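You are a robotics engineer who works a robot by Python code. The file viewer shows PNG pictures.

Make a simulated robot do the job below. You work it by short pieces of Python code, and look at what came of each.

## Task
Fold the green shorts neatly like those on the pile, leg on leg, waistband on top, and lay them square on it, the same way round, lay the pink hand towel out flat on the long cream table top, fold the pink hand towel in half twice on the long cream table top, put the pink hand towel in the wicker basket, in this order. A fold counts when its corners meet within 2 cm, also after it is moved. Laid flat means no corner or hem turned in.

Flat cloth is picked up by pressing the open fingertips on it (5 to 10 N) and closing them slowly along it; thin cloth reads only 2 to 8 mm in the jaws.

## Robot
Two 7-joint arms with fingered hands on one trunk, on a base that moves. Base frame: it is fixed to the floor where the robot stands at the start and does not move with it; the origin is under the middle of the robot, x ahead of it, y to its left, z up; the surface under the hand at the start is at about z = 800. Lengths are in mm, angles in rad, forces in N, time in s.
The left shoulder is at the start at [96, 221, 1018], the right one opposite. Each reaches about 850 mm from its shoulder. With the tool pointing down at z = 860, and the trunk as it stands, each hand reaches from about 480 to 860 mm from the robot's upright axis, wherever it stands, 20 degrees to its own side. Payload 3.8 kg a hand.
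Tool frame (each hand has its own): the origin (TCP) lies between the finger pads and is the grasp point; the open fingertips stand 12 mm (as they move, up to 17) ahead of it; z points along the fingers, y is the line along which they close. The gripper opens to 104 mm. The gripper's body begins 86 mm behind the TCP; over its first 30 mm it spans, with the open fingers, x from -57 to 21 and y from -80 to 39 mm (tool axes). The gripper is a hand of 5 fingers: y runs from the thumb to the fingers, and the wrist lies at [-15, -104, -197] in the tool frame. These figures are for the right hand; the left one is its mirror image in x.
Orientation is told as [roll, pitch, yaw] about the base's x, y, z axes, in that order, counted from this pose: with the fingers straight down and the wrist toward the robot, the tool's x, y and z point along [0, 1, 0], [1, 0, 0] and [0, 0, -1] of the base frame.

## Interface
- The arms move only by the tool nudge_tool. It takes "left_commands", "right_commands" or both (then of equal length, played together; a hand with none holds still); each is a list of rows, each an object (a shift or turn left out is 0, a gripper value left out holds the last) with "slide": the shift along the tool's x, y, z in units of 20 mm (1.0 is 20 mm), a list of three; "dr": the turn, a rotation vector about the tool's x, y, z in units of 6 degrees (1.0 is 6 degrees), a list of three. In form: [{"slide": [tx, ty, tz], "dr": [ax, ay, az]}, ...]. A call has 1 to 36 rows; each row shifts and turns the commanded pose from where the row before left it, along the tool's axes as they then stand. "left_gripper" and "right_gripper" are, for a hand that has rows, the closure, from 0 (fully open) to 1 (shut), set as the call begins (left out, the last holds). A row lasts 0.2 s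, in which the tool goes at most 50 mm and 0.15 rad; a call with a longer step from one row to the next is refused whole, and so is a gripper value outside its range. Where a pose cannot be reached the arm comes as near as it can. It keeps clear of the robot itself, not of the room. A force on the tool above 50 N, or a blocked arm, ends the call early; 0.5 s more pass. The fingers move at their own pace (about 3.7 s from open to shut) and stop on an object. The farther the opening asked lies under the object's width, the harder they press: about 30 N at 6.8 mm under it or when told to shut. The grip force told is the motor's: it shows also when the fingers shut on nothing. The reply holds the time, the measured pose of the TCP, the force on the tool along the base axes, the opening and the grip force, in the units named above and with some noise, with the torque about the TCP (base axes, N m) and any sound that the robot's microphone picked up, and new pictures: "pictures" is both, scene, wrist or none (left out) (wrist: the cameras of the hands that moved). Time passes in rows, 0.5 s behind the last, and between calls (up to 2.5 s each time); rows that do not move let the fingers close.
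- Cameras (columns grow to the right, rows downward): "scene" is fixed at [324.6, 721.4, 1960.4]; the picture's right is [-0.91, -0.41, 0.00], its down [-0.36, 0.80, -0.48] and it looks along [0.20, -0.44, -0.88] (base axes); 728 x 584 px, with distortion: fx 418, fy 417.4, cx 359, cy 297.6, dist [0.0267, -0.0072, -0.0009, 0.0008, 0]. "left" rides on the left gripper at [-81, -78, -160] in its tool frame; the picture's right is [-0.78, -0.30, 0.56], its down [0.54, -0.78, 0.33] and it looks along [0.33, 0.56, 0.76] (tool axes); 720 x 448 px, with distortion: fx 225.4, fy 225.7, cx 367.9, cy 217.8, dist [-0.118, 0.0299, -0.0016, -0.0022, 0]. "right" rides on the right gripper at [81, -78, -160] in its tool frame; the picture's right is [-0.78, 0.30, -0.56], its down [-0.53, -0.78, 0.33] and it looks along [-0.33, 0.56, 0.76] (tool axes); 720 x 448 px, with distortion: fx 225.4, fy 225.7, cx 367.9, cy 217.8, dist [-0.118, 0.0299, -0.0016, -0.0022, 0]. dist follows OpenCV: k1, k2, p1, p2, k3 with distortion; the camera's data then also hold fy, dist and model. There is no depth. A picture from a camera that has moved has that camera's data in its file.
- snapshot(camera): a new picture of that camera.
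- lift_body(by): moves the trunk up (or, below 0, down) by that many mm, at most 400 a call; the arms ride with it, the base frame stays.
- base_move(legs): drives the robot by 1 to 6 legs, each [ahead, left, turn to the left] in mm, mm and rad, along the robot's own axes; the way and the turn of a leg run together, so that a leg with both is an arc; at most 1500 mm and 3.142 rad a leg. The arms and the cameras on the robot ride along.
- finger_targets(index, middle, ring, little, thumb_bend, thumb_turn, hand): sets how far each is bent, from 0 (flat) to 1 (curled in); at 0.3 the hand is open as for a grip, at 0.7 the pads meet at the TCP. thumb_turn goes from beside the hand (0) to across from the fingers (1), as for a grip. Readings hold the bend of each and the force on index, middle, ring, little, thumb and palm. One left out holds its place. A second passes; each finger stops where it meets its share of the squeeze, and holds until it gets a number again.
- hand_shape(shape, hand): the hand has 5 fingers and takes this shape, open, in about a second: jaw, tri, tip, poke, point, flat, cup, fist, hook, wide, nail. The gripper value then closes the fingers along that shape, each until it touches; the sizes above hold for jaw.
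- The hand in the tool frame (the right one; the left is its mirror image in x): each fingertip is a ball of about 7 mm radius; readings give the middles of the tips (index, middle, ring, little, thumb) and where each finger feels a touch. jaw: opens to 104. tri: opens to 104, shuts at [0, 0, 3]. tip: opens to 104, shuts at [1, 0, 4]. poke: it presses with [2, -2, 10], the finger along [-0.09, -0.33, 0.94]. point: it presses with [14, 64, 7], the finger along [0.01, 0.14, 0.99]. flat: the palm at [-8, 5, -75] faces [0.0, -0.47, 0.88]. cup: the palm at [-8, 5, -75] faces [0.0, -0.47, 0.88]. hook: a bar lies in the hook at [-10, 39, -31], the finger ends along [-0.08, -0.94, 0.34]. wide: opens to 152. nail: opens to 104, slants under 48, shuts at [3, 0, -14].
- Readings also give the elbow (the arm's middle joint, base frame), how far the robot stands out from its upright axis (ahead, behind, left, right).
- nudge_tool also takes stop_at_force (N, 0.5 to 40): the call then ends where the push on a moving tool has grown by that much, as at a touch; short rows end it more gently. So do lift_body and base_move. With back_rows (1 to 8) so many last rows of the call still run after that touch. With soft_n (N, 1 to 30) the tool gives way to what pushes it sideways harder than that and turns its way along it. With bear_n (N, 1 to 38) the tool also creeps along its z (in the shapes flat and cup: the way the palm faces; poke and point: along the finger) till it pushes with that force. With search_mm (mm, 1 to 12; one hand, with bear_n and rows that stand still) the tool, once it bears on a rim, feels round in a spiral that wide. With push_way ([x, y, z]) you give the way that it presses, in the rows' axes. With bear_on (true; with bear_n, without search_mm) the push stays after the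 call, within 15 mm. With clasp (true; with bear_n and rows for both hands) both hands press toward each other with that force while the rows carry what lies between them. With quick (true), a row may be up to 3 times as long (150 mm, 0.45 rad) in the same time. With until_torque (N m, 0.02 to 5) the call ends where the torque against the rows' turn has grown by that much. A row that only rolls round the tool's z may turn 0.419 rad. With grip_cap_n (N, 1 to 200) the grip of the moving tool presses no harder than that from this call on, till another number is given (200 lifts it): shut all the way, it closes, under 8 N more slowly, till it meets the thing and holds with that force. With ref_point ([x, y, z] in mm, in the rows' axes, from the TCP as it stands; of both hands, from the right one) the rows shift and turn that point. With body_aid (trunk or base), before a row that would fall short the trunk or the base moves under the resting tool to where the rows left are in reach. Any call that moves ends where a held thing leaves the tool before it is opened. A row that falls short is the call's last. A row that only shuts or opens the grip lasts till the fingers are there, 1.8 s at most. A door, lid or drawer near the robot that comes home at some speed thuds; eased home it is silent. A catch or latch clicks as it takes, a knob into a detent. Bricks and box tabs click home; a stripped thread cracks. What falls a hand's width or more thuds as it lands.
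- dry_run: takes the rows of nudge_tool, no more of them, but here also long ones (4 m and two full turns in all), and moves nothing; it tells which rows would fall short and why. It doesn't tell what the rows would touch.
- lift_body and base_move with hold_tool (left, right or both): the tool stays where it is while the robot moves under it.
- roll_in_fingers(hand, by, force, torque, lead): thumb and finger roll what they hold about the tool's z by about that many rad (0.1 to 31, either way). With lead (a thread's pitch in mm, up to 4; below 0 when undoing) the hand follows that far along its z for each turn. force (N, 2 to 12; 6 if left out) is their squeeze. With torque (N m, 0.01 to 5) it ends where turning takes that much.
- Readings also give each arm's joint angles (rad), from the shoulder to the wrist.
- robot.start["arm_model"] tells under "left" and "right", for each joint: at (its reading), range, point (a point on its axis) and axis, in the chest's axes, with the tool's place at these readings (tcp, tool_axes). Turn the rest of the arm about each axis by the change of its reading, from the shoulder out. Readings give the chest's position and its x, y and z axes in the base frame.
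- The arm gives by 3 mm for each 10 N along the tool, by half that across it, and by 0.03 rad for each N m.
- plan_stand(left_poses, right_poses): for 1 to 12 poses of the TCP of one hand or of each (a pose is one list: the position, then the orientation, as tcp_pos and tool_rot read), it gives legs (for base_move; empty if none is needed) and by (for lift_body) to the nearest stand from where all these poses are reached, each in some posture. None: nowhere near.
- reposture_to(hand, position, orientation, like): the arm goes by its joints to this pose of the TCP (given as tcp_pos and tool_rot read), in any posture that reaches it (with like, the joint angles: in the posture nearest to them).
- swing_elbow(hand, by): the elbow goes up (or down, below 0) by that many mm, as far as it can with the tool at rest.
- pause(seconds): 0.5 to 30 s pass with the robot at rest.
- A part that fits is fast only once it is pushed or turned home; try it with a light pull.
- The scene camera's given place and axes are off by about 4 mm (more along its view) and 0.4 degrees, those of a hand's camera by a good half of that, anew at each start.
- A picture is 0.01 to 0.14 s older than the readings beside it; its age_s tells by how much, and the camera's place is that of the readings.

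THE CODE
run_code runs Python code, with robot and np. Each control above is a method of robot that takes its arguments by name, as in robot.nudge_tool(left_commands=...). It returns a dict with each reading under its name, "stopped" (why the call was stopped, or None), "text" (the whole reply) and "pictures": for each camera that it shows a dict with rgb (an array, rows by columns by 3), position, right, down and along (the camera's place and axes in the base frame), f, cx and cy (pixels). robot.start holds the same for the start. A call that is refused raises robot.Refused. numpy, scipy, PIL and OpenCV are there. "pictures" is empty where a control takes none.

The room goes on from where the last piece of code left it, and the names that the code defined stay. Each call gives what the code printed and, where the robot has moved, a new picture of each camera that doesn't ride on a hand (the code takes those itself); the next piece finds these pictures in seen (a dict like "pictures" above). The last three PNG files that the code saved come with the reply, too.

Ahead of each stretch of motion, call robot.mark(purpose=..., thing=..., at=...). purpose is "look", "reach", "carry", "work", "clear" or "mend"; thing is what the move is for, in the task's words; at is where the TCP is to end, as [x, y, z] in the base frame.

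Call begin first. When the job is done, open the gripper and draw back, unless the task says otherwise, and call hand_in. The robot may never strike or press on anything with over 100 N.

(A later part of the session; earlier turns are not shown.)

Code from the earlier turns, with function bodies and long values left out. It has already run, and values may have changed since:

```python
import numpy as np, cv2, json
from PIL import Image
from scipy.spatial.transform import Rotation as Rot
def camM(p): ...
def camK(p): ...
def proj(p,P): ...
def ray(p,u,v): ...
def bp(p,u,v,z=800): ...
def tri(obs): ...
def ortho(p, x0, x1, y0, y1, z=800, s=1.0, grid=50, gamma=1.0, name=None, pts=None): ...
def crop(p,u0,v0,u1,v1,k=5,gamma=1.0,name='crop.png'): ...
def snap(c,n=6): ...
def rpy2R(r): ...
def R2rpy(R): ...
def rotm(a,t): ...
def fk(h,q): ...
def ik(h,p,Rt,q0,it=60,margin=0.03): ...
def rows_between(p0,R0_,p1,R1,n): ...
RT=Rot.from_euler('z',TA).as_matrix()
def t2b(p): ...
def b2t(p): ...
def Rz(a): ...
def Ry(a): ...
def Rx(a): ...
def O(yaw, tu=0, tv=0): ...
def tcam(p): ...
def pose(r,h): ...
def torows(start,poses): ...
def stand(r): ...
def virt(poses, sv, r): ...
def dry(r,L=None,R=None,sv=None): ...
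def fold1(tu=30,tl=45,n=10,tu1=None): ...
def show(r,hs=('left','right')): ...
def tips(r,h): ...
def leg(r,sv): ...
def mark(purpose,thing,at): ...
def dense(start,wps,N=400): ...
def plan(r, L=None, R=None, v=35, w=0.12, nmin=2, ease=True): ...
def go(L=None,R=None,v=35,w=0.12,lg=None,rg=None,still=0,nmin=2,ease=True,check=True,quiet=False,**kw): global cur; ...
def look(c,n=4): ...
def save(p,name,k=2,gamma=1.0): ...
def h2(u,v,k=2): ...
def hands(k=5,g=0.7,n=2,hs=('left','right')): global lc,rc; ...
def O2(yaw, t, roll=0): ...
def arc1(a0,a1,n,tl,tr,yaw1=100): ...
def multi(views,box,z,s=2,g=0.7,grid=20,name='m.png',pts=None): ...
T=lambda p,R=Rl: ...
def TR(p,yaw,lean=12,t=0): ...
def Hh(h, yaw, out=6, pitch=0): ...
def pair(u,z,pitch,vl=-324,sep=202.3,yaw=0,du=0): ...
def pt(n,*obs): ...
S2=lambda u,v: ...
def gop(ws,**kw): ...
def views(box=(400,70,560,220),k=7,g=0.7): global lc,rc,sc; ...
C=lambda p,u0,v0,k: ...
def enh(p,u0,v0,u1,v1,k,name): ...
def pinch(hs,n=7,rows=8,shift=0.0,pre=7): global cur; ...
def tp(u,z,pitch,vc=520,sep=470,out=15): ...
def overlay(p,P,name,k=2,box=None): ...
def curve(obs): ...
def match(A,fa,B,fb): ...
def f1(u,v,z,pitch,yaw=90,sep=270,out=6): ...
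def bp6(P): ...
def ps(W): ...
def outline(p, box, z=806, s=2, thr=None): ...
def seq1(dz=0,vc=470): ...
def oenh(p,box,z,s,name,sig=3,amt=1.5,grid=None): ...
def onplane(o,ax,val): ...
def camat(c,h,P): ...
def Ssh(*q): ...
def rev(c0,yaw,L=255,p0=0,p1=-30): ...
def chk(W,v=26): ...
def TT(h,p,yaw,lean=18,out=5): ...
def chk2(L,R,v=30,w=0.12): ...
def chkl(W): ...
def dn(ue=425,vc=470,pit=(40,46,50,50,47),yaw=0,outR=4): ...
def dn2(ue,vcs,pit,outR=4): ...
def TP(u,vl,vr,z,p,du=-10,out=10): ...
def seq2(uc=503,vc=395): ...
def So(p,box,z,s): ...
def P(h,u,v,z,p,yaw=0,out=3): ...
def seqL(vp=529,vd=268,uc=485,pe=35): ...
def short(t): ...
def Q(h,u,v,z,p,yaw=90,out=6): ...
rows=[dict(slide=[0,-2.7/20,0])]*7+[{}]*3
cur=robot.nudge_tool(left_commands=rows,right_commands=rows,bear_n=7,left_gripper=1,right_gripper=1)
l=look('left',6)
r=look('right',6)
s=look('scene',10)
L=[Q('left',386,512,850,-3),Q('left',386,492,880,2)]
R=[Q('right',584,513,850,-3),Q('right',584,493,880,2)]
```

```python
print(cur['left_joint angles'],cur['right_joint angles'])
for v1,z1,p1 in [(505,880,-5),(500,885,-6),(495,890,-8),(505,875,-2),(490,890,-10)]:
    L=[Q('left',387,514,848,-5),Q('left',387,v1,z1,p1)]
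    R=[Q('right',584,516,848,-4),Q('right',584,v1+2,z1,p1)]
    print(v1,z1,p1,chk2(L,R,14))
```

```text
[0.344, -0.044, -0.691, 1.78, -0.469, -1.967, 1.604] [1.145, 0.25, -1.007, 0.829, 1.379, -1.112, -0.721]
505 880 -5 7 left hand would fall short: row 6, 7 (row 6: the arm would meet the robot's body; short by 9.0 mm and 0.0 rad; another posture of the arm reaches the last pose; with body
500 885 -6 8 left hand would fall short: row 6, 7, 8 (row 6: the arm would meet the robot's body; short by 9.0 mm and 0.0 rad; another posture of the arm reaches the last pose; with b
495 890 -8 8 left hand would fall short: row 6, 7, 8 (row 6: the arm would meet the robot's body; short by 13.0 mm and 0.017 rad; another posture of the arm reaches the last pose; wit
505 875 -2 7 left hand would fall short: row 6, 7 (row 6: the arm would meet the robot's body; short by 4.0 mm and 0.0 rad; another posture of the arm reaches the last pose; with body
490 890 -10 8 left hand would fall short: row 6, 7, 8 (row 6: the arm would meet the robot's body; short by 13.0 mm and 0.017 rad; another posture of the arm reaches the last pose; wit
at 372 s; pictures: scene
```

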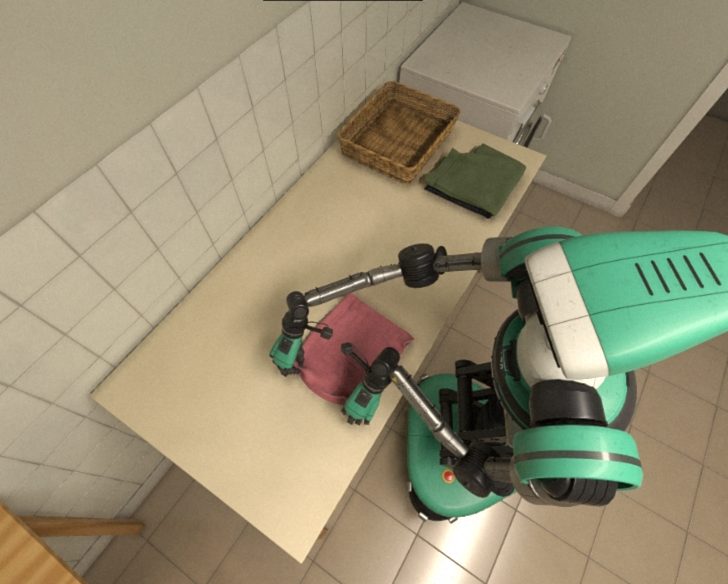

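```python
from scipy.optimize import least_squares
AM=robot.start['arm_model']
def fk(h,q):
    m=AM[h]; R=np.eye(3); t=np.zeros(3); pts=[]
    for i in range(7):
        a=np.array(m['axis'][i]); a/=np.linalg.norm(a); p=np.array(m['point'][i])
        pts.append(R@p+t)
        Ri=Rot.from_rotvec(a*(q[i]-m['at'][i])).as_matrix()
        t=t+R@(p-Ri@p); R=R@Ri
    return R@np.array(m['tcp'])+t, R@np.array(m['tool_axes']).T, np.array(pts)
def chest(sv=None,dz=0):
    c=b2t(cur['chest position']); A=RT.T@np.array(cur['chest axes']).T
    if sv is not None:
        sc=stand(cur); M=Rz(sv[2]-sc[2]); c=M@(c-[sc[0],sc[1],0])+[sv[0],sv[1],0]; A=M@A
    return c+[0,0,dz],A
for h in ('left','right'):
    c,A=chest(); p,Rm,pts=fk(h,cur[h+'_joint angles'])
    print(h,(A@p+c).round(1),pose(cur,h)[0].round(1),np.abs(A@Rm-pose(cur,h)[1]).max().round(3),(pts@A.T+c).round(0).tolist())
def ik(h,Pq,sv,q0,dz=0,wreg=0.002):
    c,A=chest(sv,dz); pt_=A.T@(Pq[0]-c); Rt=A.T@Pq[1]; rg=np.array(AM[h]['range'])
    def res(q):
        p,Rm,_=fk(h,q); return np.r_[(p-pt_)/200,Rot.from_matrix(Rt.T@Rm).as_rotvec(),wreg*(q-q0)]
    o=least_squares(res,np.clip(q0,rg[:,0]+1e-3,rg[:,1]-1e-3),bounds=(rg[:,0],rg[:,1]))
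    e=np.linalg.norm(o.fun[:6]); pts=fk(h,o.x)[2]
    return o.x,e,pts[3],A@pts[3]+c
def family(h,Pq,sv,n=40,dz=0):
    rg=np.array(AM[h]['range']); rs=np.random.RandomState(0); out=[]
    for i in range(n):
        q,e,ec,ew=ik(h,Pq,sv,rs.uniform(rg[:,0],rg[:,1]),dz)
        if e<0.003: out.append((q,ec,ew))
    out.sort(key=lambda o:o[1][2]); return out
for nm,Pq,sv in [('now',pose(cur,'left'),None),('lift',Q('left',387,495,890,0),None),('down',Q('left',387,268,845,40),(20,-80,48))]:
    print(nm)
    for q,ec,ew in family('left',Pq,sv)[::2]: print('  ',q.round(2),ec.round(0),ew.round(0))
```

```text
left [387.1 520.6 817.2] [387.  521.1 816.5] 0.001 [[-17.0, 433.0, 1189.0], [-50.0, 494.0, 1189.0], [-29.0, 501.0, 1104.0], [48.0, 510.0, 913.0], [153.0, 487.0, 929.0], [350.0, 437.0, 1021.0], [355.0, 465.0, 974.0]]
right [584.1 523.  819.4] [584.4 523.3 819.1] 0.001 [[125.0, 165.0, 1189.0], [158.0, 104.0, 1189.0], [233.0, 119.0, 1147.0], [408.0, 182.0, 1059.0], [489.0, 252.0, 1034.0], [620.0, 432.0, 1021.0], [615.0, 462.0, 975.0]]
now
   [ 0.36 -0.02 -0.71  1.78 -0.43 -1.98  1.63] [ 164.  196. -264.] [ 49. 518. 914.]
   [ 0.11 -0.4  -0.44  1.78  2.23  1.72 -1.84] [  96.   96. -259.] [ 37. 398. 926.]
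   [ 0.11 -0.4  -0.44  1.78  2.23  1.72 -1.84] [  96.   96. -259.] [ 37. 398. 926.]
   [ 0.11 -0.4  -0.44  1.78 -0.91 -1.72  1.3 ] [  96.   95. -259.] [ 37. 398. 926.]
   [ 0.42  0.04 -0.77  1.78  2.82  2.01 -1.43] [ 179.  214. -258.] [ 54. 541. 919.]
   [ 0.42  0.05 -0.77  1.78 -0.33 -2.01  1.71] [ 179.  214. -258.] [ 54. 541. 919.]
   [ 0.86  0.32 -1.23  1.78  0.33 -2.01  2.22] [ 262.  288. -179.] [100. 649. 989.]
   [ 0.86  0.32 -1.23  1.78  0.33 -2.01  2.22] [ 262.  288. -179.] [100. 649. 989.]
   [ 0.86  0.32 -1.23  1.78 -2.82  2.01 -0.92] [ 262.  288. -179.] [100. 649. 989.]
   [ 0.86  0.32 -1.23  1.78 -2.82  2.01 -0.92] [ 262.  288. -179.] [100. 649. 989.]
   [ 1.02  0.37 -1.4   1.78  0.52 -1.95  2.36] [ 284.  298. -143.] [ 117.  670. 1023.]
   [ 1.43  0.35 -1.82  1.78  0.91 -1.72  2.63] [320. 294. -46.] [ 159.  688. 1116.]
   [ 2.14 -0.19 -2.57  1.78 -1.5   0.96 -0.28] [292. 151. 133.] [ 216.  556. 1297.]
lift
   [ 0.27 -0.34 -0.64  1.82  2.21  2.01 -1.8 ] [ 133.  108. -254.] [ 64. 426. 927.]
   [ 0.27 -0.34 -0.64  1.82  2.21  2.01 -1.8 ] [ 133.  108. -254.] [ 64. 426. 927.]
   [ 0.27 -0.34 -0.64  1.82 -0.93 -2.01  1.34] [ 133.  108. -254.] [ 64. 426. 927.]
   [ 0.22 -0.4  -0.61  1.82 -1.   -1.95  1.3 ] [ 120.   92. -251.] [ 60. 407. 931.]
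   [ 0.22 -0.4  -0.61  1.82  2.13  1.95 -1.85] [ 120.   91. -251.] [ 60. 406. 932.]
   [ 0.22 -0.4  -0.61  1.82 -1.01 -1.95  1.29] [ 120.   91. -251.] [ 60. 406. 932.]
   [ 1.44  0.26 -1.67  1.82  0.93 -2.01  2.63] [327. 268. -39.] [ 178.  668. 1122.]
   [ 1.44  0.26 -1.67  1.82  0.93 -2.01  2.63] [327. 268. -39.] [ 178.  668. 1122.]
   [ 1.44  0.26 -1.67  1.82 -2.21  2.01 -0.51] [327. 268. -39.] [ 178.  668. 1122.]
   [ 1.44  0.26 -1.67  1.82 -2.21  2.01 -0.51] [327. 268. -39.] [ 178.  668. 1122.]
   [ 1.52  0.25 -1.74  1.82 -2.13  1.95 -0.46] [329. 265. -18.] [ 183.  668. 1143.]
   [ 1.68  0.21 -1.88  1.82 -1.99  1.83 -0.4 ] [330. 256.  22.] [ 192.  661. 1183.]
down
   [ 0.34 -0.4  -0.79  1.16  1.7   1.57 -1.51] [ 145.   88. -239.] [ 34.  69. 941.]
   [ 0.34 -0.4  -0.79  1.16  1.7   1.57 -1.51] [ 145.   88. -239.] [ 34.  69. 941.]
   [ 0.34 -0.4  -0.79  1.16  1.7   1.57 -1.51] [ 145.   88. -239.] [ 34.  69. 941.]
   [ 0.35 -0.39 -0.81  1.16 -1.41 -1.59  1.63] [ 150.   91. -239.] [ 35.  75. 940.]
   [ 0.34 -0.4  -0.79  1.16 -1.44 -1.57  1.63] [ 145.   88. -239.] [ 34.  69. 941.]
   [ 0.51 -0.28 -1.02  1.16  2.    1.75 -1.46] [ 186.  117. -232.] [ 40. 120. 944.]
   [ 0.82 -0.16 -1.42  1.16  2.55  1.97 -1.26] [ 250.  145. -190.] [ 64. 189. 980.]
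   [ 0.86 -0.16 -1.47  1.16 -0.52 -1.99  1.91] [ 257.  146. -182.] [ 68. 195. 986.]
   [ 0.9  -0.15 -1.52  1.16  2.69  2.01 -1.2 ] [ 263.  147. -175.] [ 72. 201. 993.]
   [ 0.9  -0.15 -1.52  1.16 -0.45 -2.01  1.95] [ 263.  147. -175.] [ 72. 201. 993.]
   [ 1.55 -0.4  -2.35  1.16 -2.29  1.88 -0.57] [300.  88. -26.] [ 151.  199. 1137.]
at 372 s; pictures: none, as the robot has not moved
```

```python
def chain(seq):
    L=[];R=[]
    for (l_,r_),sv in seq:
        L+=virt([l_],sv,cur); R+=virt([r_],sv,cur)
    return short2(dry(cur,L,R))
def short2(t): return ' | '.join(x[:200] for x in t.split('\n'))
def pr(v,z,p,dv=2,ul=387,ur=584): return (Q('left',ul,v,z,p),Q('right',ur,v+dv,z,p))
S0=stand(cur)
def lerp(a,b,t): return tuple(np.array(a)*(1-t)+np.array(b)*t)
for S1 in [(20,170,36),(20,140,42),(20,110,48),(20,80,52)]:
  for S2 in [(20,-100,52),(20,-70,44)]:
    a=pr(512,856,-4)
    seq=[(a,S0)]+[(a,lerp(S0,S1,t)) for t in (0.33,0.66,1)]+[(pr(490,885,2),S1),(pr(450,908,8),S1),(pr(400,918,14),S1)]+[(pr(400,918,14),lerp(S1,S2,t)) for t in (0.33,0.66,1)]+[(pr(350,912,24),S2),(pr(305,888,34),S2),(pr(270,848,42),S2),(pr(232,856,42),S2)]
    print(S1,S2,chain(seq))
```

```text
(20, 170, 36) (20, -100, 52) left hand would fall short: row 6, 7, 8 (row 6: the arm would meet the robot's body; short by 6.0 mm and 0.017 rad; another posture of the arm reaches the last pose; with body_aid the robot looks for 
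(20, 170, 36) (20, -70, 44) left hand would fall short: row 6, 7, 8 (row 6: the arm would meet the robot's body; short by 6.0 mm and 0.017 rad; another posture of the arm reaches the last pose; with body_aid the robot looks for 
(20, 140, 42) (20, -100, 52) left hand would fall short: row 7 (row 7: the arm would meet the robot's body; short by 29.0 mm and 0.052 rad; another posture of the arm reaches the last pose; with body_aid the robot looks for a pla
(20, 140, 42) (20, -70, 44) left hand would fall short: row 7 (row 7: the arm would meet the robot's body; short by 29.0 mm and 0.052 rad; another posture of the arm reaches the last pose; with body_aid the robot looks for a pla
(20, 110, 48) (20, -100, 52) every row is in reach
(20, 110, 48) (20, -70, 44) every row is in reach
(20, 80, 52) (20, -100, 52) every row is in reach
(20, 80, 52) (20, -70, 44) every row is in reach
at 372 s; pictures: scene
```

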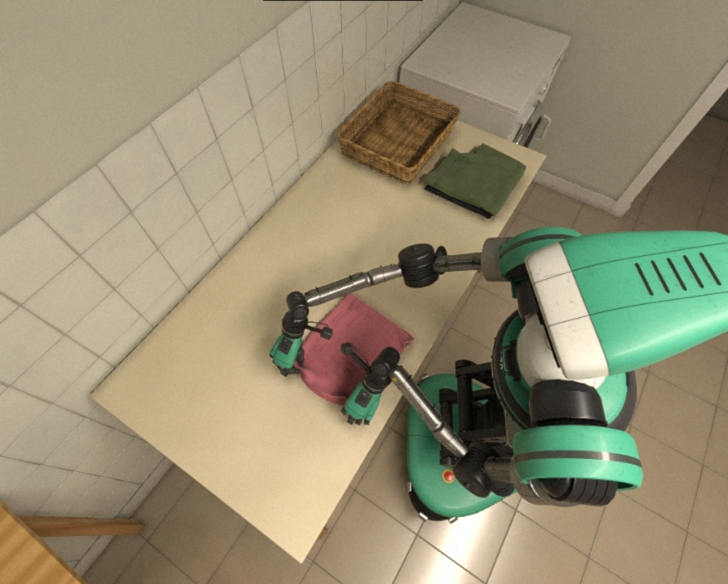

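```python
S1=(15,75,52); S2=(15,-85,52)
a=pr(512,857,-4)
seq=[(a,S0)]+[(a,lerp(S0,S1,t)) for t in (0.33,0.66,1)]+[(pr(500,880,4),S1),(pr(478,898,14),S1),(pr(318,898,14),S2),(pr(292,878,30),S2),(pr(270,848,42),S2),(pr(232,856,42),S2)]
t=chain(seq); print(t)
t2=chk2([a[0]],[a[1]],10); print(t2)
if 'short' not in t2:
    go(L=[a[0]],R=[a[1]],v=10)
    l=look('left',6); r=look('right',6); s=look('scene',10)
    crop(s,260,280,440,450,6,0.7,'a.png')
    Image.fromarray(np.vstack([l['rgb'],r['rgb']]).astype(np.uint8)).save('b.png')
```

```text
every row is in reach
7 every row is in reach
t 374.3 stopped None stand [ 20.6 279.9  27.8] chest z 1193.2
  left p [388.3 511.3 853.1] z [ 0.11 -0.07 -0.99] y [ 0.01  1.   -0.07] F [ 0.6  0.5 -0.5] w 4.7 g 29.4 ff [0.0, 0.0, 0.1, 0.1, 0.1, 0.1] elb [ 57. 474. 917.]
  right p [584.1 513.8 853.4] z [-0.1  -0.07 -0.99] y [-0.01  1.   -0.07] F [-0.4  0.1 -0.1] w 0.0 g 29.7 ff [0.0, 0.0, 0.0, 0.0, 0.0, 0.1] elb [ 418.  163. 1065.]
  > left joints allow a turn about the tool's z of: [5.236, 0.0]
  > right joints allow a turn about the tool's z of: [2.269, -0.349]
at 374 s; pictures: scene, a.png, b.png
```

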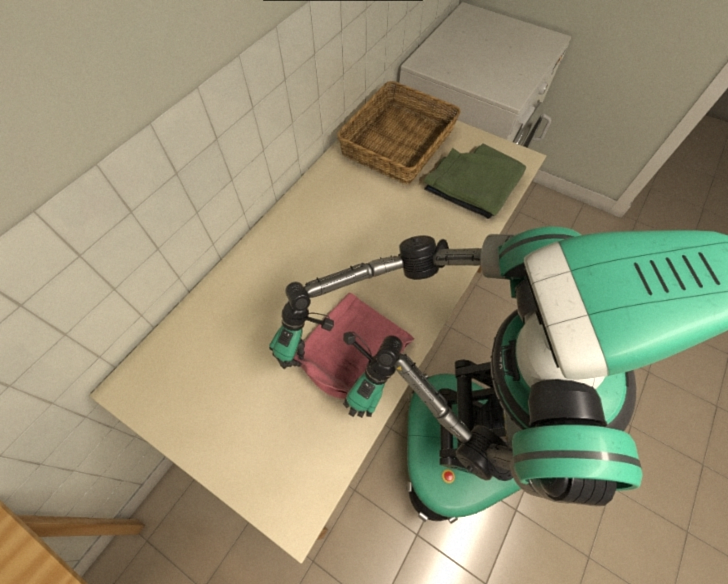

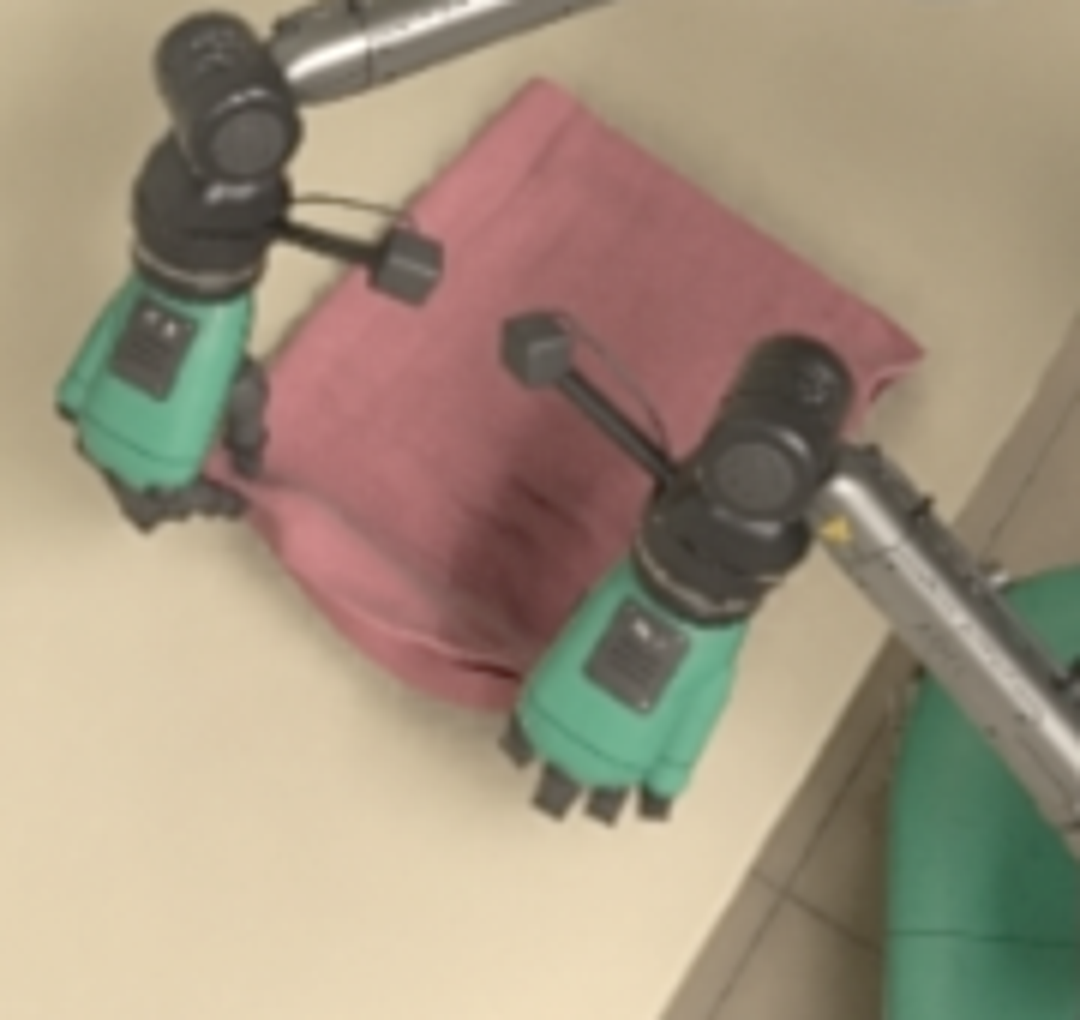

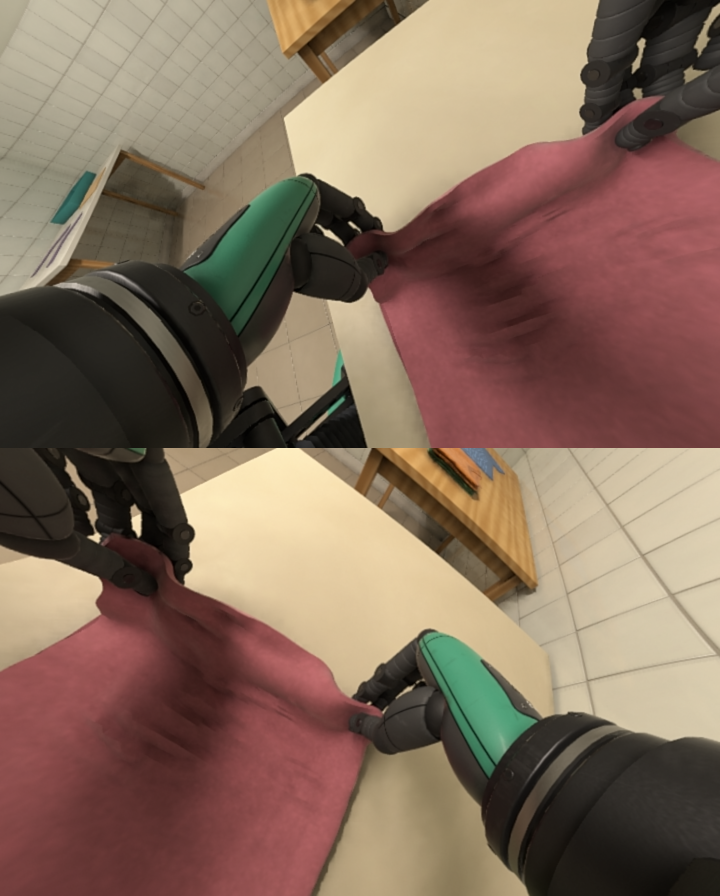

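```python
lg_=leg(cur,S1); print(lg_)
cur=robot.base_move(legs=[lg_],hold_tool='both')
show(cur); print(cur['left_joint angles'],cur['right_joint angles'])
L=[Q('left',387,500,880,4),Q('left',387,478,898,14)]; R=[Q('right',584,502,880,4),Q('right',584,480,898,14)]
print(chk2(L,R,16))
```

```text
[-136.7356401977558, -154.6879071997881, 0.42183621849552483]
t 379.0 stopped None stand [18.2 77.7 52.9] chest z 1193.8
  left p [384.9 520.8 852.7] z [ 0.11 -0.07 -0.99] y [ 0.    1.   -0.07] F [ 0.6  0.4 -0.3] w 4.7 g 29.9 ff [0.0, 0.0, 0.0, 0.0, 0.0, 0.0] elb [ 46. 330. 975.]
  right p [580.7 524.6 853.2] z [-0.1  -0.07 -0.99] y [-0.02  1.   -0.07] F [-0.6  0.3  0.4] w 0.0 g 30.2 ff [0.0, 0.0, 0.0, 0.0, 0.0, 0.0] elb [ 414.  183. 1118.]
[0.693, -0.269, -0.531, 1.265, -0.421, -1.613, 1.203] [1.358, 0.19, -0.93, 0.286, 1.403, -1.04, -0.747]
6 every row is in reach
at 379 s; pictures: scene
```

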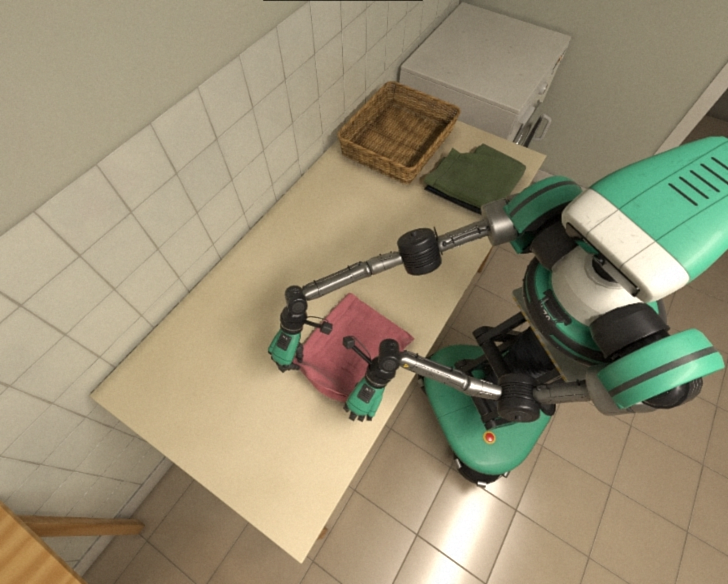

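```python
L=[Q('left',386,500,880,4),Q('left',386,478,898,14)]; R=[Q('right',583,502,880,4),Q('right',583,480,898,14)]
go(L=L,R=R,v=16,quiet=True)
sc=stand(cur)
cur=robot.base_move(legs=[leg(cur,(sc[0],sc[1]-160,sc[2]))])
show(cur)
l=look('left',6); r=look('right',6); s=look('scene',10)
_=oenh(s,(300,700,160,640),812,2,'a.png',sig=6,amt=1.2,grid=20)
Image.fromarray(np.vstack([l['rgb'],r['rgb']]).astype(np.uint8)).save('b.png')
a=ortho(l,330,660,180,400,z=810,s=3,grid=20,gamma=0.8); b=ortho(r,330,660,180,400,z=810,s=3,grid=20,gamma=0.8)
Image.fromarray(np.hstack([a,b])).save('c.png')
```

```text
t 383.3 stopped None stand [ 21.1 -76.   53. ] chest z 1194.0
  left p [388.2 318.3 898.3] z [ 0.1   0.24 -0.97] y [-0.03  0.97  0.24] F [ 0.7  0.1 -0.4] w 4.7 g 30.1 ff [0.0, 0.0, 0.1, 0.1, 0.0, 0.0] elb [ 37. 198. 980.]
  right p [584.7 320.2 898.2] z [-0.1   0.24 -0.97] y [0.03 0.97 0.24] F [-1.2  0.4  0. ] w 0.0 g 30.1 ff [0.1, 0.1, 0.1, 0.0, 0.1, 0.0] elb [ 474. -127. 1058.]
at 383 s; pictures: scene, a.png, b.png, c.png
```

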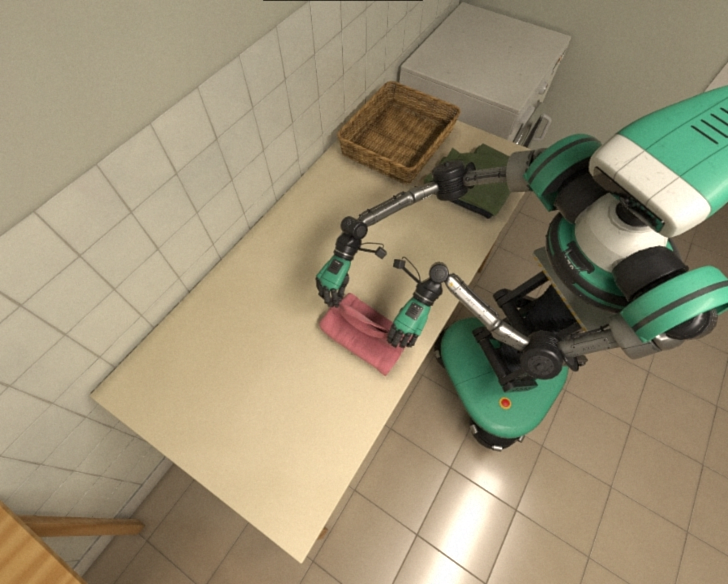

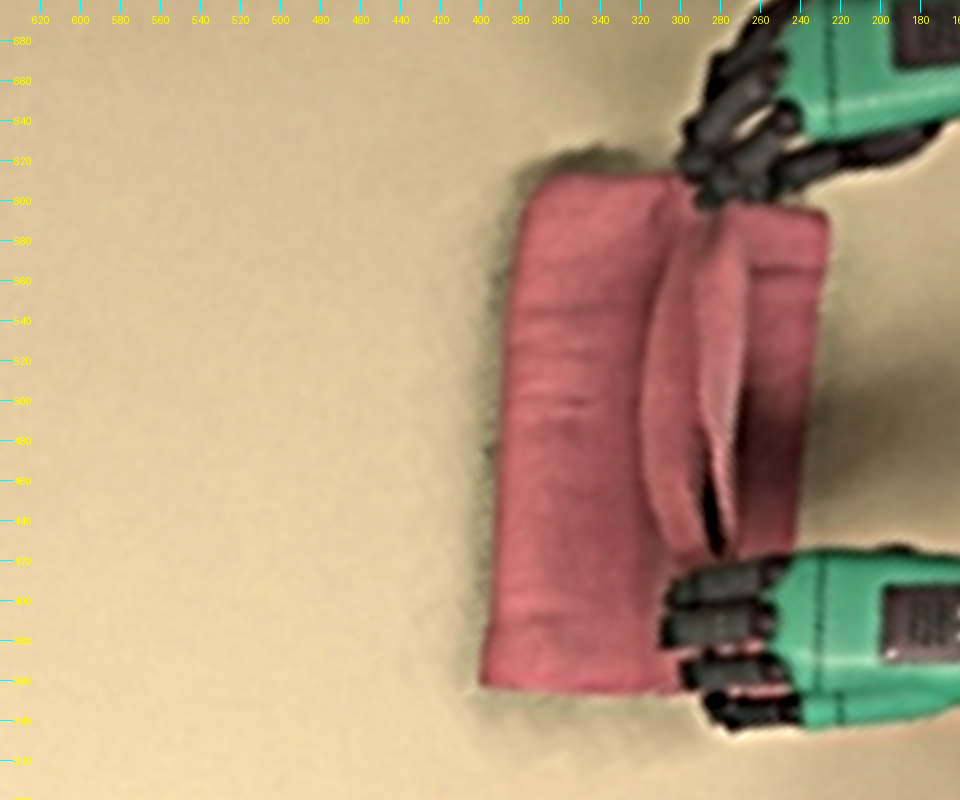

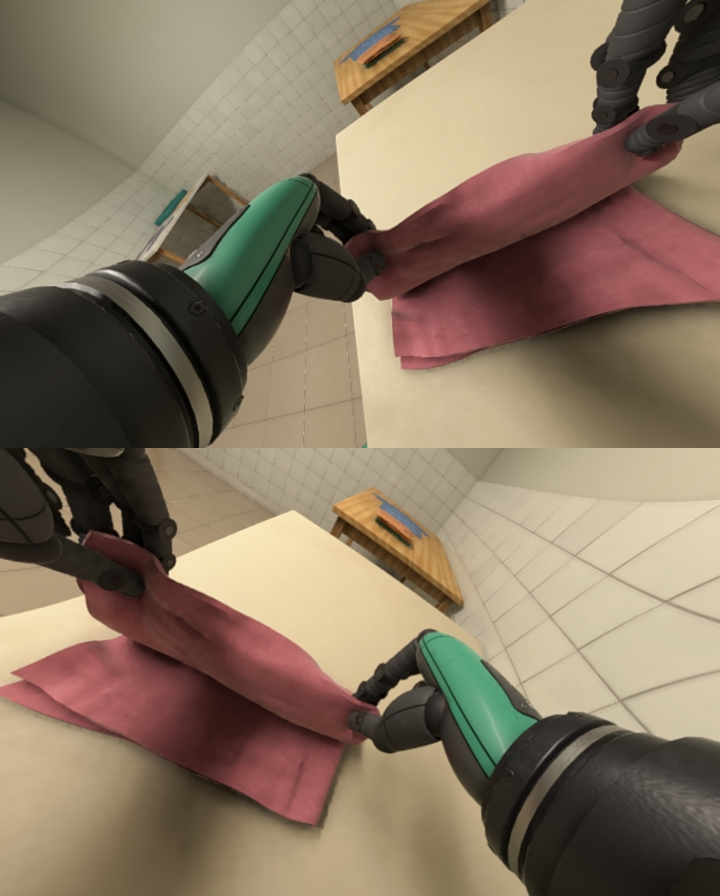

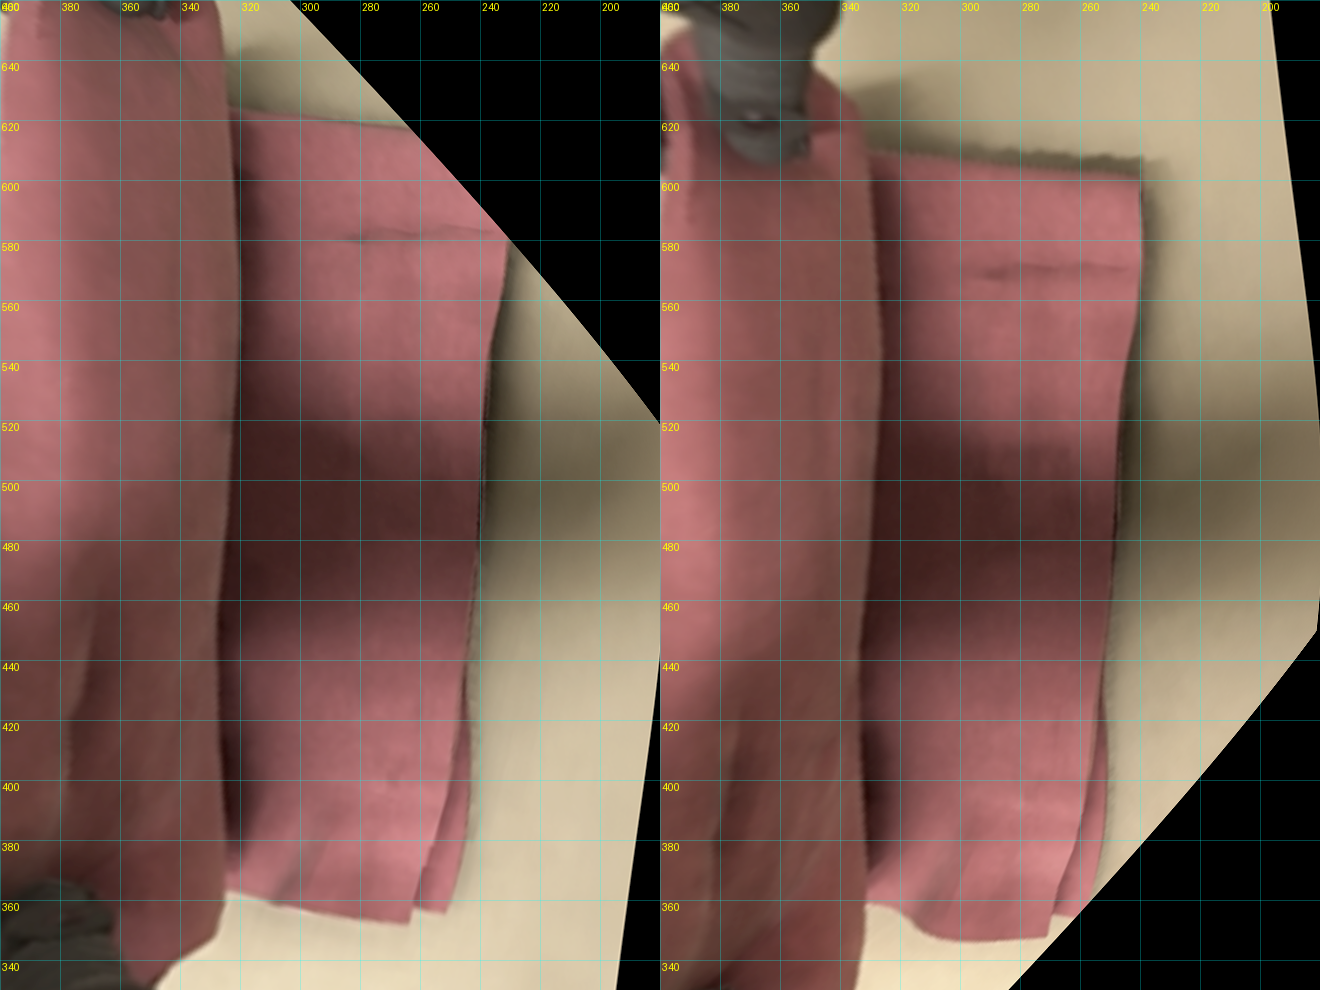

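```python
l=look('left',10); r=look('right',10)
crop(l,320,200,500,390,5,0.6,'a.png'); crop(r,0,50,220,280,5,0.6,'b.png'); crop(l,540,60,720,320,4,0.6,'c.png')
```

```text
at 383 s; pictures: a.png, b.png, c.png
```

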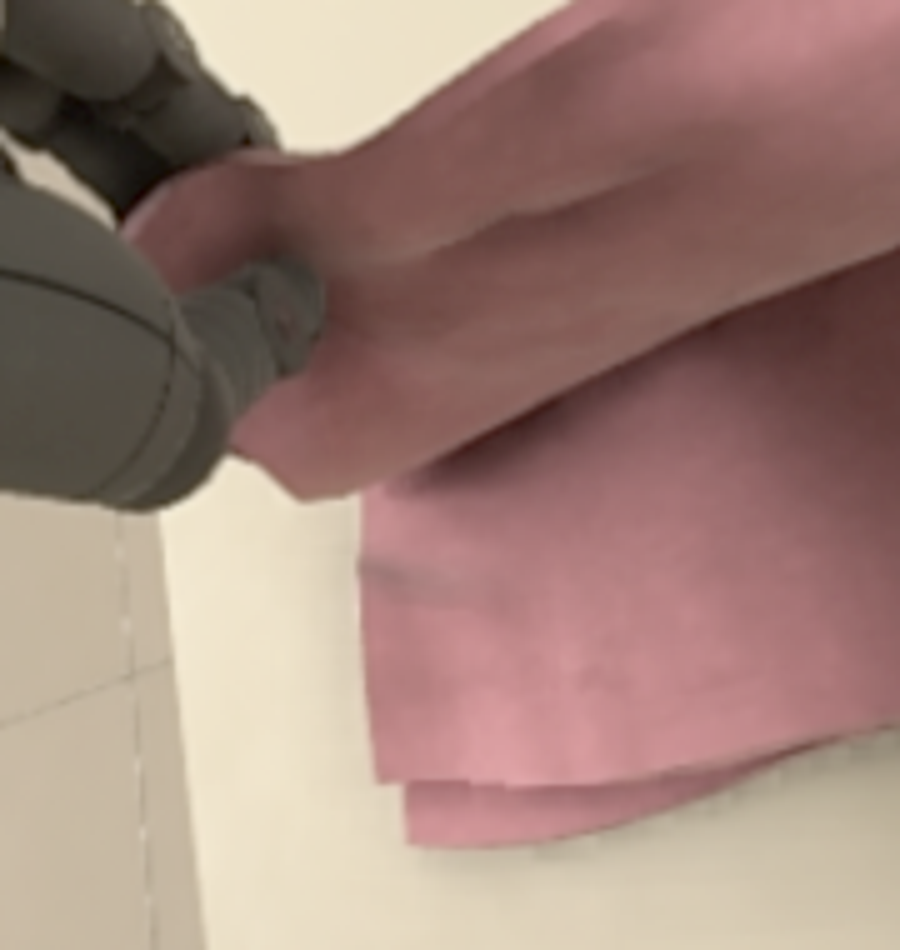

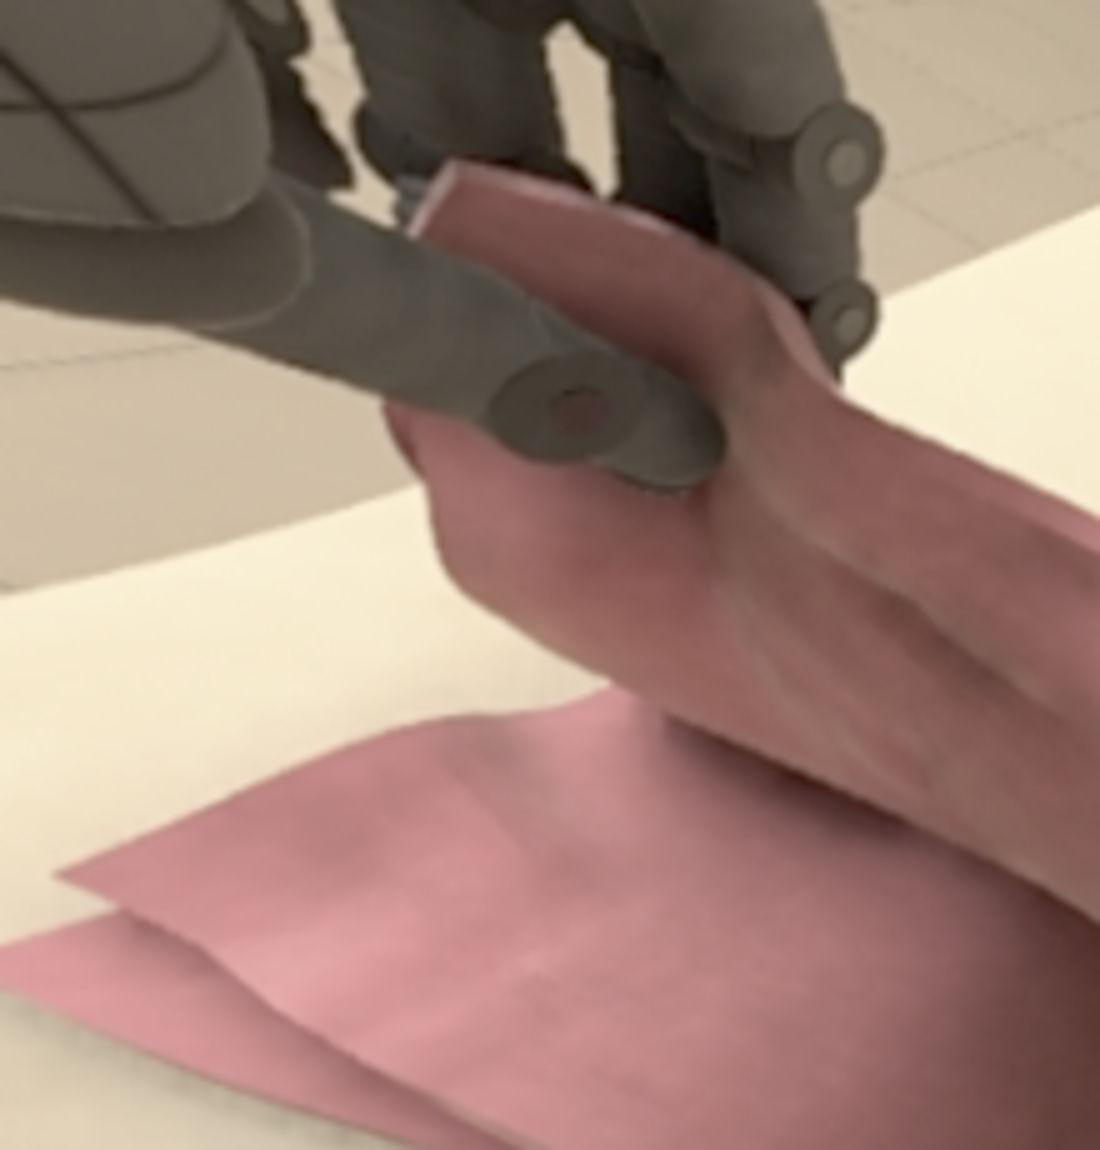

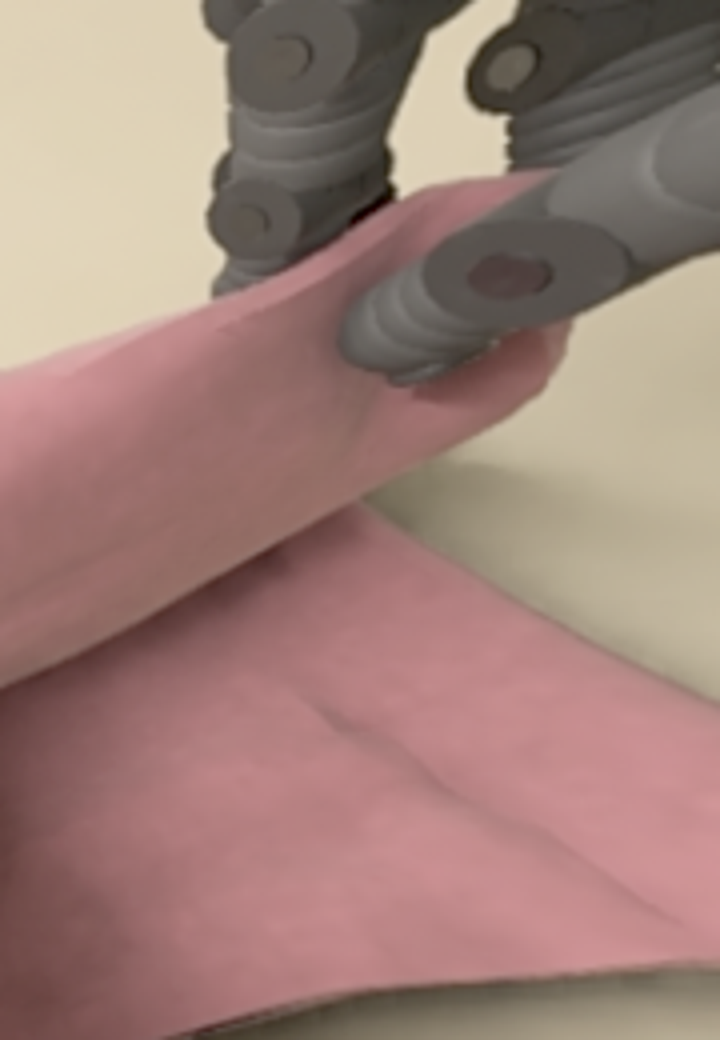

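```python
cl=C(l,320,200,5); cr=C(r,0,50,5)
B=pt('B',cl(377,783),cr(53,876))
print('A', [onplane(cl(407,845),2,z) for z in (803,805,808)])
print('B left only',[onplane(cl(377,783),2,z) for z in (812,818,824)])
Cc=pt('C corner?',cl(120,232),cr(455,162))
print('C from right on u planes',[onplane(cr(455,162),0,u) for u in (350,360,370)])
p,Rm=pose(cur,'left'); print(Rm.T@(Cc-p), tips(cur,'left').round(1))
print('far corner right cam',[onplane((r,321,377),2,z) for z in (805,810,815)])
print(tips(cur,'right').round(1))
```

```text
B [357.9 263.9 823.3] [3.2 3.2]
A [array([352.5, 252.7, 803. ]), array([353.4, 252.3, 805. ]), array([354.6, 251.7, 808. ])]
B left only [array([352.9, 263.4, 812. ]), array([355.5, 261.9, 818. ]), array([358.1, 260.4, 824. ])]
C corner? [383.  315.5 930.9] [0.4 0.4]
C from right on u planes [array([350. , 342.1, 903.3]), array([360. , 334. , 911.6]), array([370. , 325.8, 919.9])]
[  1.69739634   5.19049782 -32.71010784] [[393.4 335.1 897.5]
 [377.2 328.6 895.3]
 [359.9 322.6 896.3]
 [344.8 321.7 906.6]
 [388.9 316.  898.3]]
far corner right cam [array([607.2, 242.3, 805. ]), array([605.3, 241.6, 810. ]), array([603.4, 240.8, 815. ])]
[[577.4 325.7 894.5]
 [590.3 328.1 894.6]
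 [612.9 321.1 893.9]
 [627.9 319.1 905.3]
 [583.1 309.7 893.7]]
at 383 s; pictures: none, as the robot has not moved
```

```python
L=[Q('left',385,296,878,30,89),Q('left',382,280,848,42,88)]; R=[Q('right',579,293,878,30,88),Q('right',575,272,848,42,86)]
print(chk2(L,R,12,0.08))
print(chk2(L+[Q('left',381,240,858,42,88)],R+[Q('right',573,232,858,42,86)],12,0.08))
mark('work','pink hand towel',(382,280,848))
go(L=L,R=R,v=12,w=0.08)
l=look('left',6); r=look('right',6); s=look('scene',10)
_=oenh(s,(300,680,160,460),825,3,'a.png',sig=6,amt=1.2,grid=20)
Image.fromarray(np.vstack([l['rgb'],r['rgb']]).astype(np.uint8)).save('b.png')
```

```text
9 every row is in reach
13 every row is in reach
t 385.4 stopped None stand [ 21.1 -76.   53. ] chest z 1193.9
  left p [381.5 279.6 848.3] z [ 0.1   0.67 -0.74] y [-0.04  0.74  0.67] F [-0.8  0.8  0.2] w 3.9 g 30.0 ff [0.0, 0.1, 0.0, 0.1, 0.0, 0.0] elb [ 50. 189. 986.]
  right p [575.  271.6 847.9] z [-0.03  0.67 -0.74] y [0.12 0.74 0.67] F [-0.5  0.   0.9] w 0.0 g 29.6 ff [0.0, 0.0, 0.0, 0.0, 0.0, 0.0] elb [ 406. -214.  968.]
  > left joints allow a turn about the tool's z of: [4.014, -0.175]
  > right joints allow a turn about the tool's z of: [0.175, -2.269]
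at 386 s; pictures: scene, a.png, b.png
```

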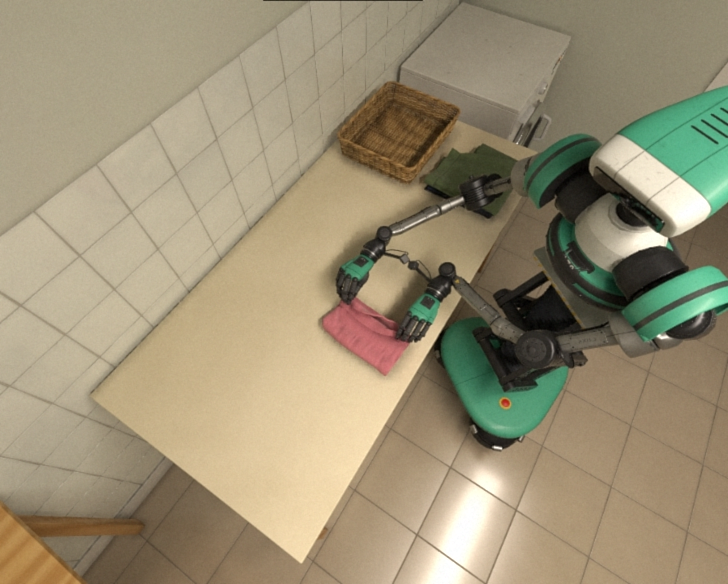

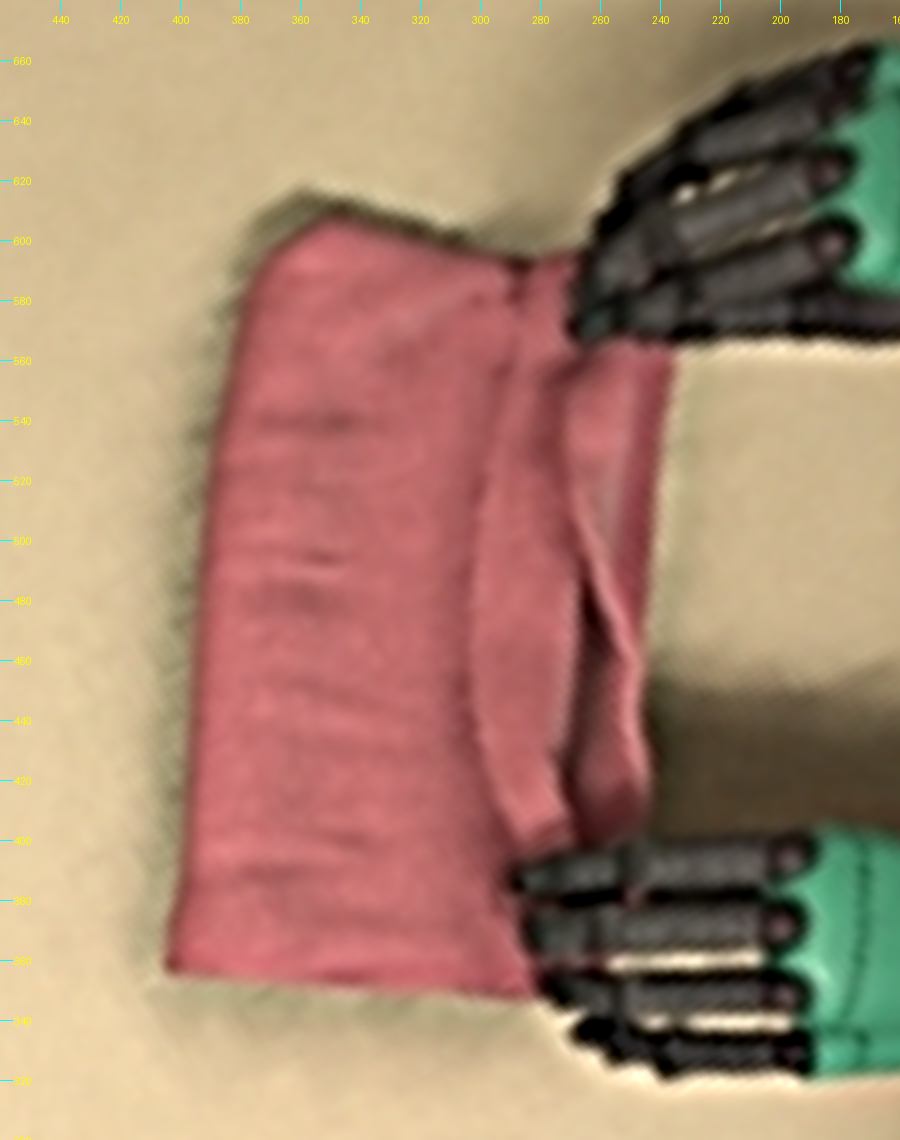

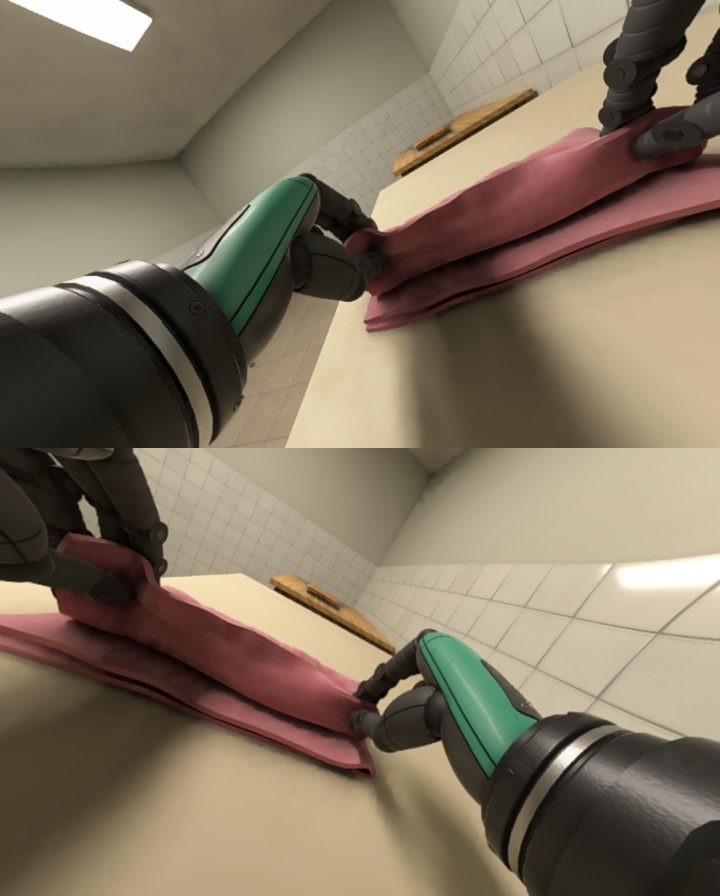

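```python
mark('clear','pink hand towel',(381,240,858))
rows=[dict(slide=[0,1.5/20,0])]*6+[{}]*2
cur=robot.nudge_tool(left_commands=rows,right_commands=rows,left_gripper=0.64,right_gripper=0.64)
show(cur)
l=look('left',6); r=look('right',6); s=look('scene',10)
_=oenh(s,(300,680,160,460),825,3,'a.png',sig=6,amt=1.2,grid=20)
Image.fromarray(np.vstack([l['rgb'],r['rgb']]).astype(np.uint8)).save('b.png')
```

```text
t 387.4 stopped None stand [ 21.1 -75.9  53. ] chest z 1193.9
  left p [381.3 286.3 854.1] z [ 0.1   0.67 -0.74] y [-0.04  0.74  0.67] F [-0.6  0.5 -0.2] w 37.8 g 0.1 ff [0.0, 0.0, 0.0, 0.1, 0.0, 0.0] elb [ 48. 194. 987.]
  right p [576.5 278.6 854.3] z [-0.03  0.67 -0.74] y [0.12 0.74 0.67] F [ 0.2 -0.1  0. ] w 38.6 g 0.0 ff [0.0, 0.1, 0.1, 0.0, 0.0, 0.1] elb [ 411. -209.  971.]
  > left_mean force: [-0.51, 0.57, -0.17]
  > right_mean force: [0.06, 0.02, 0.08]
  > left joints allow a turn about the tool's z of: [4.014, -0.175]
  > right joints allow a turn about the tool's z of: [0.175, -2.269]
at 388 s; pictures: scene, a.png, b.png
```

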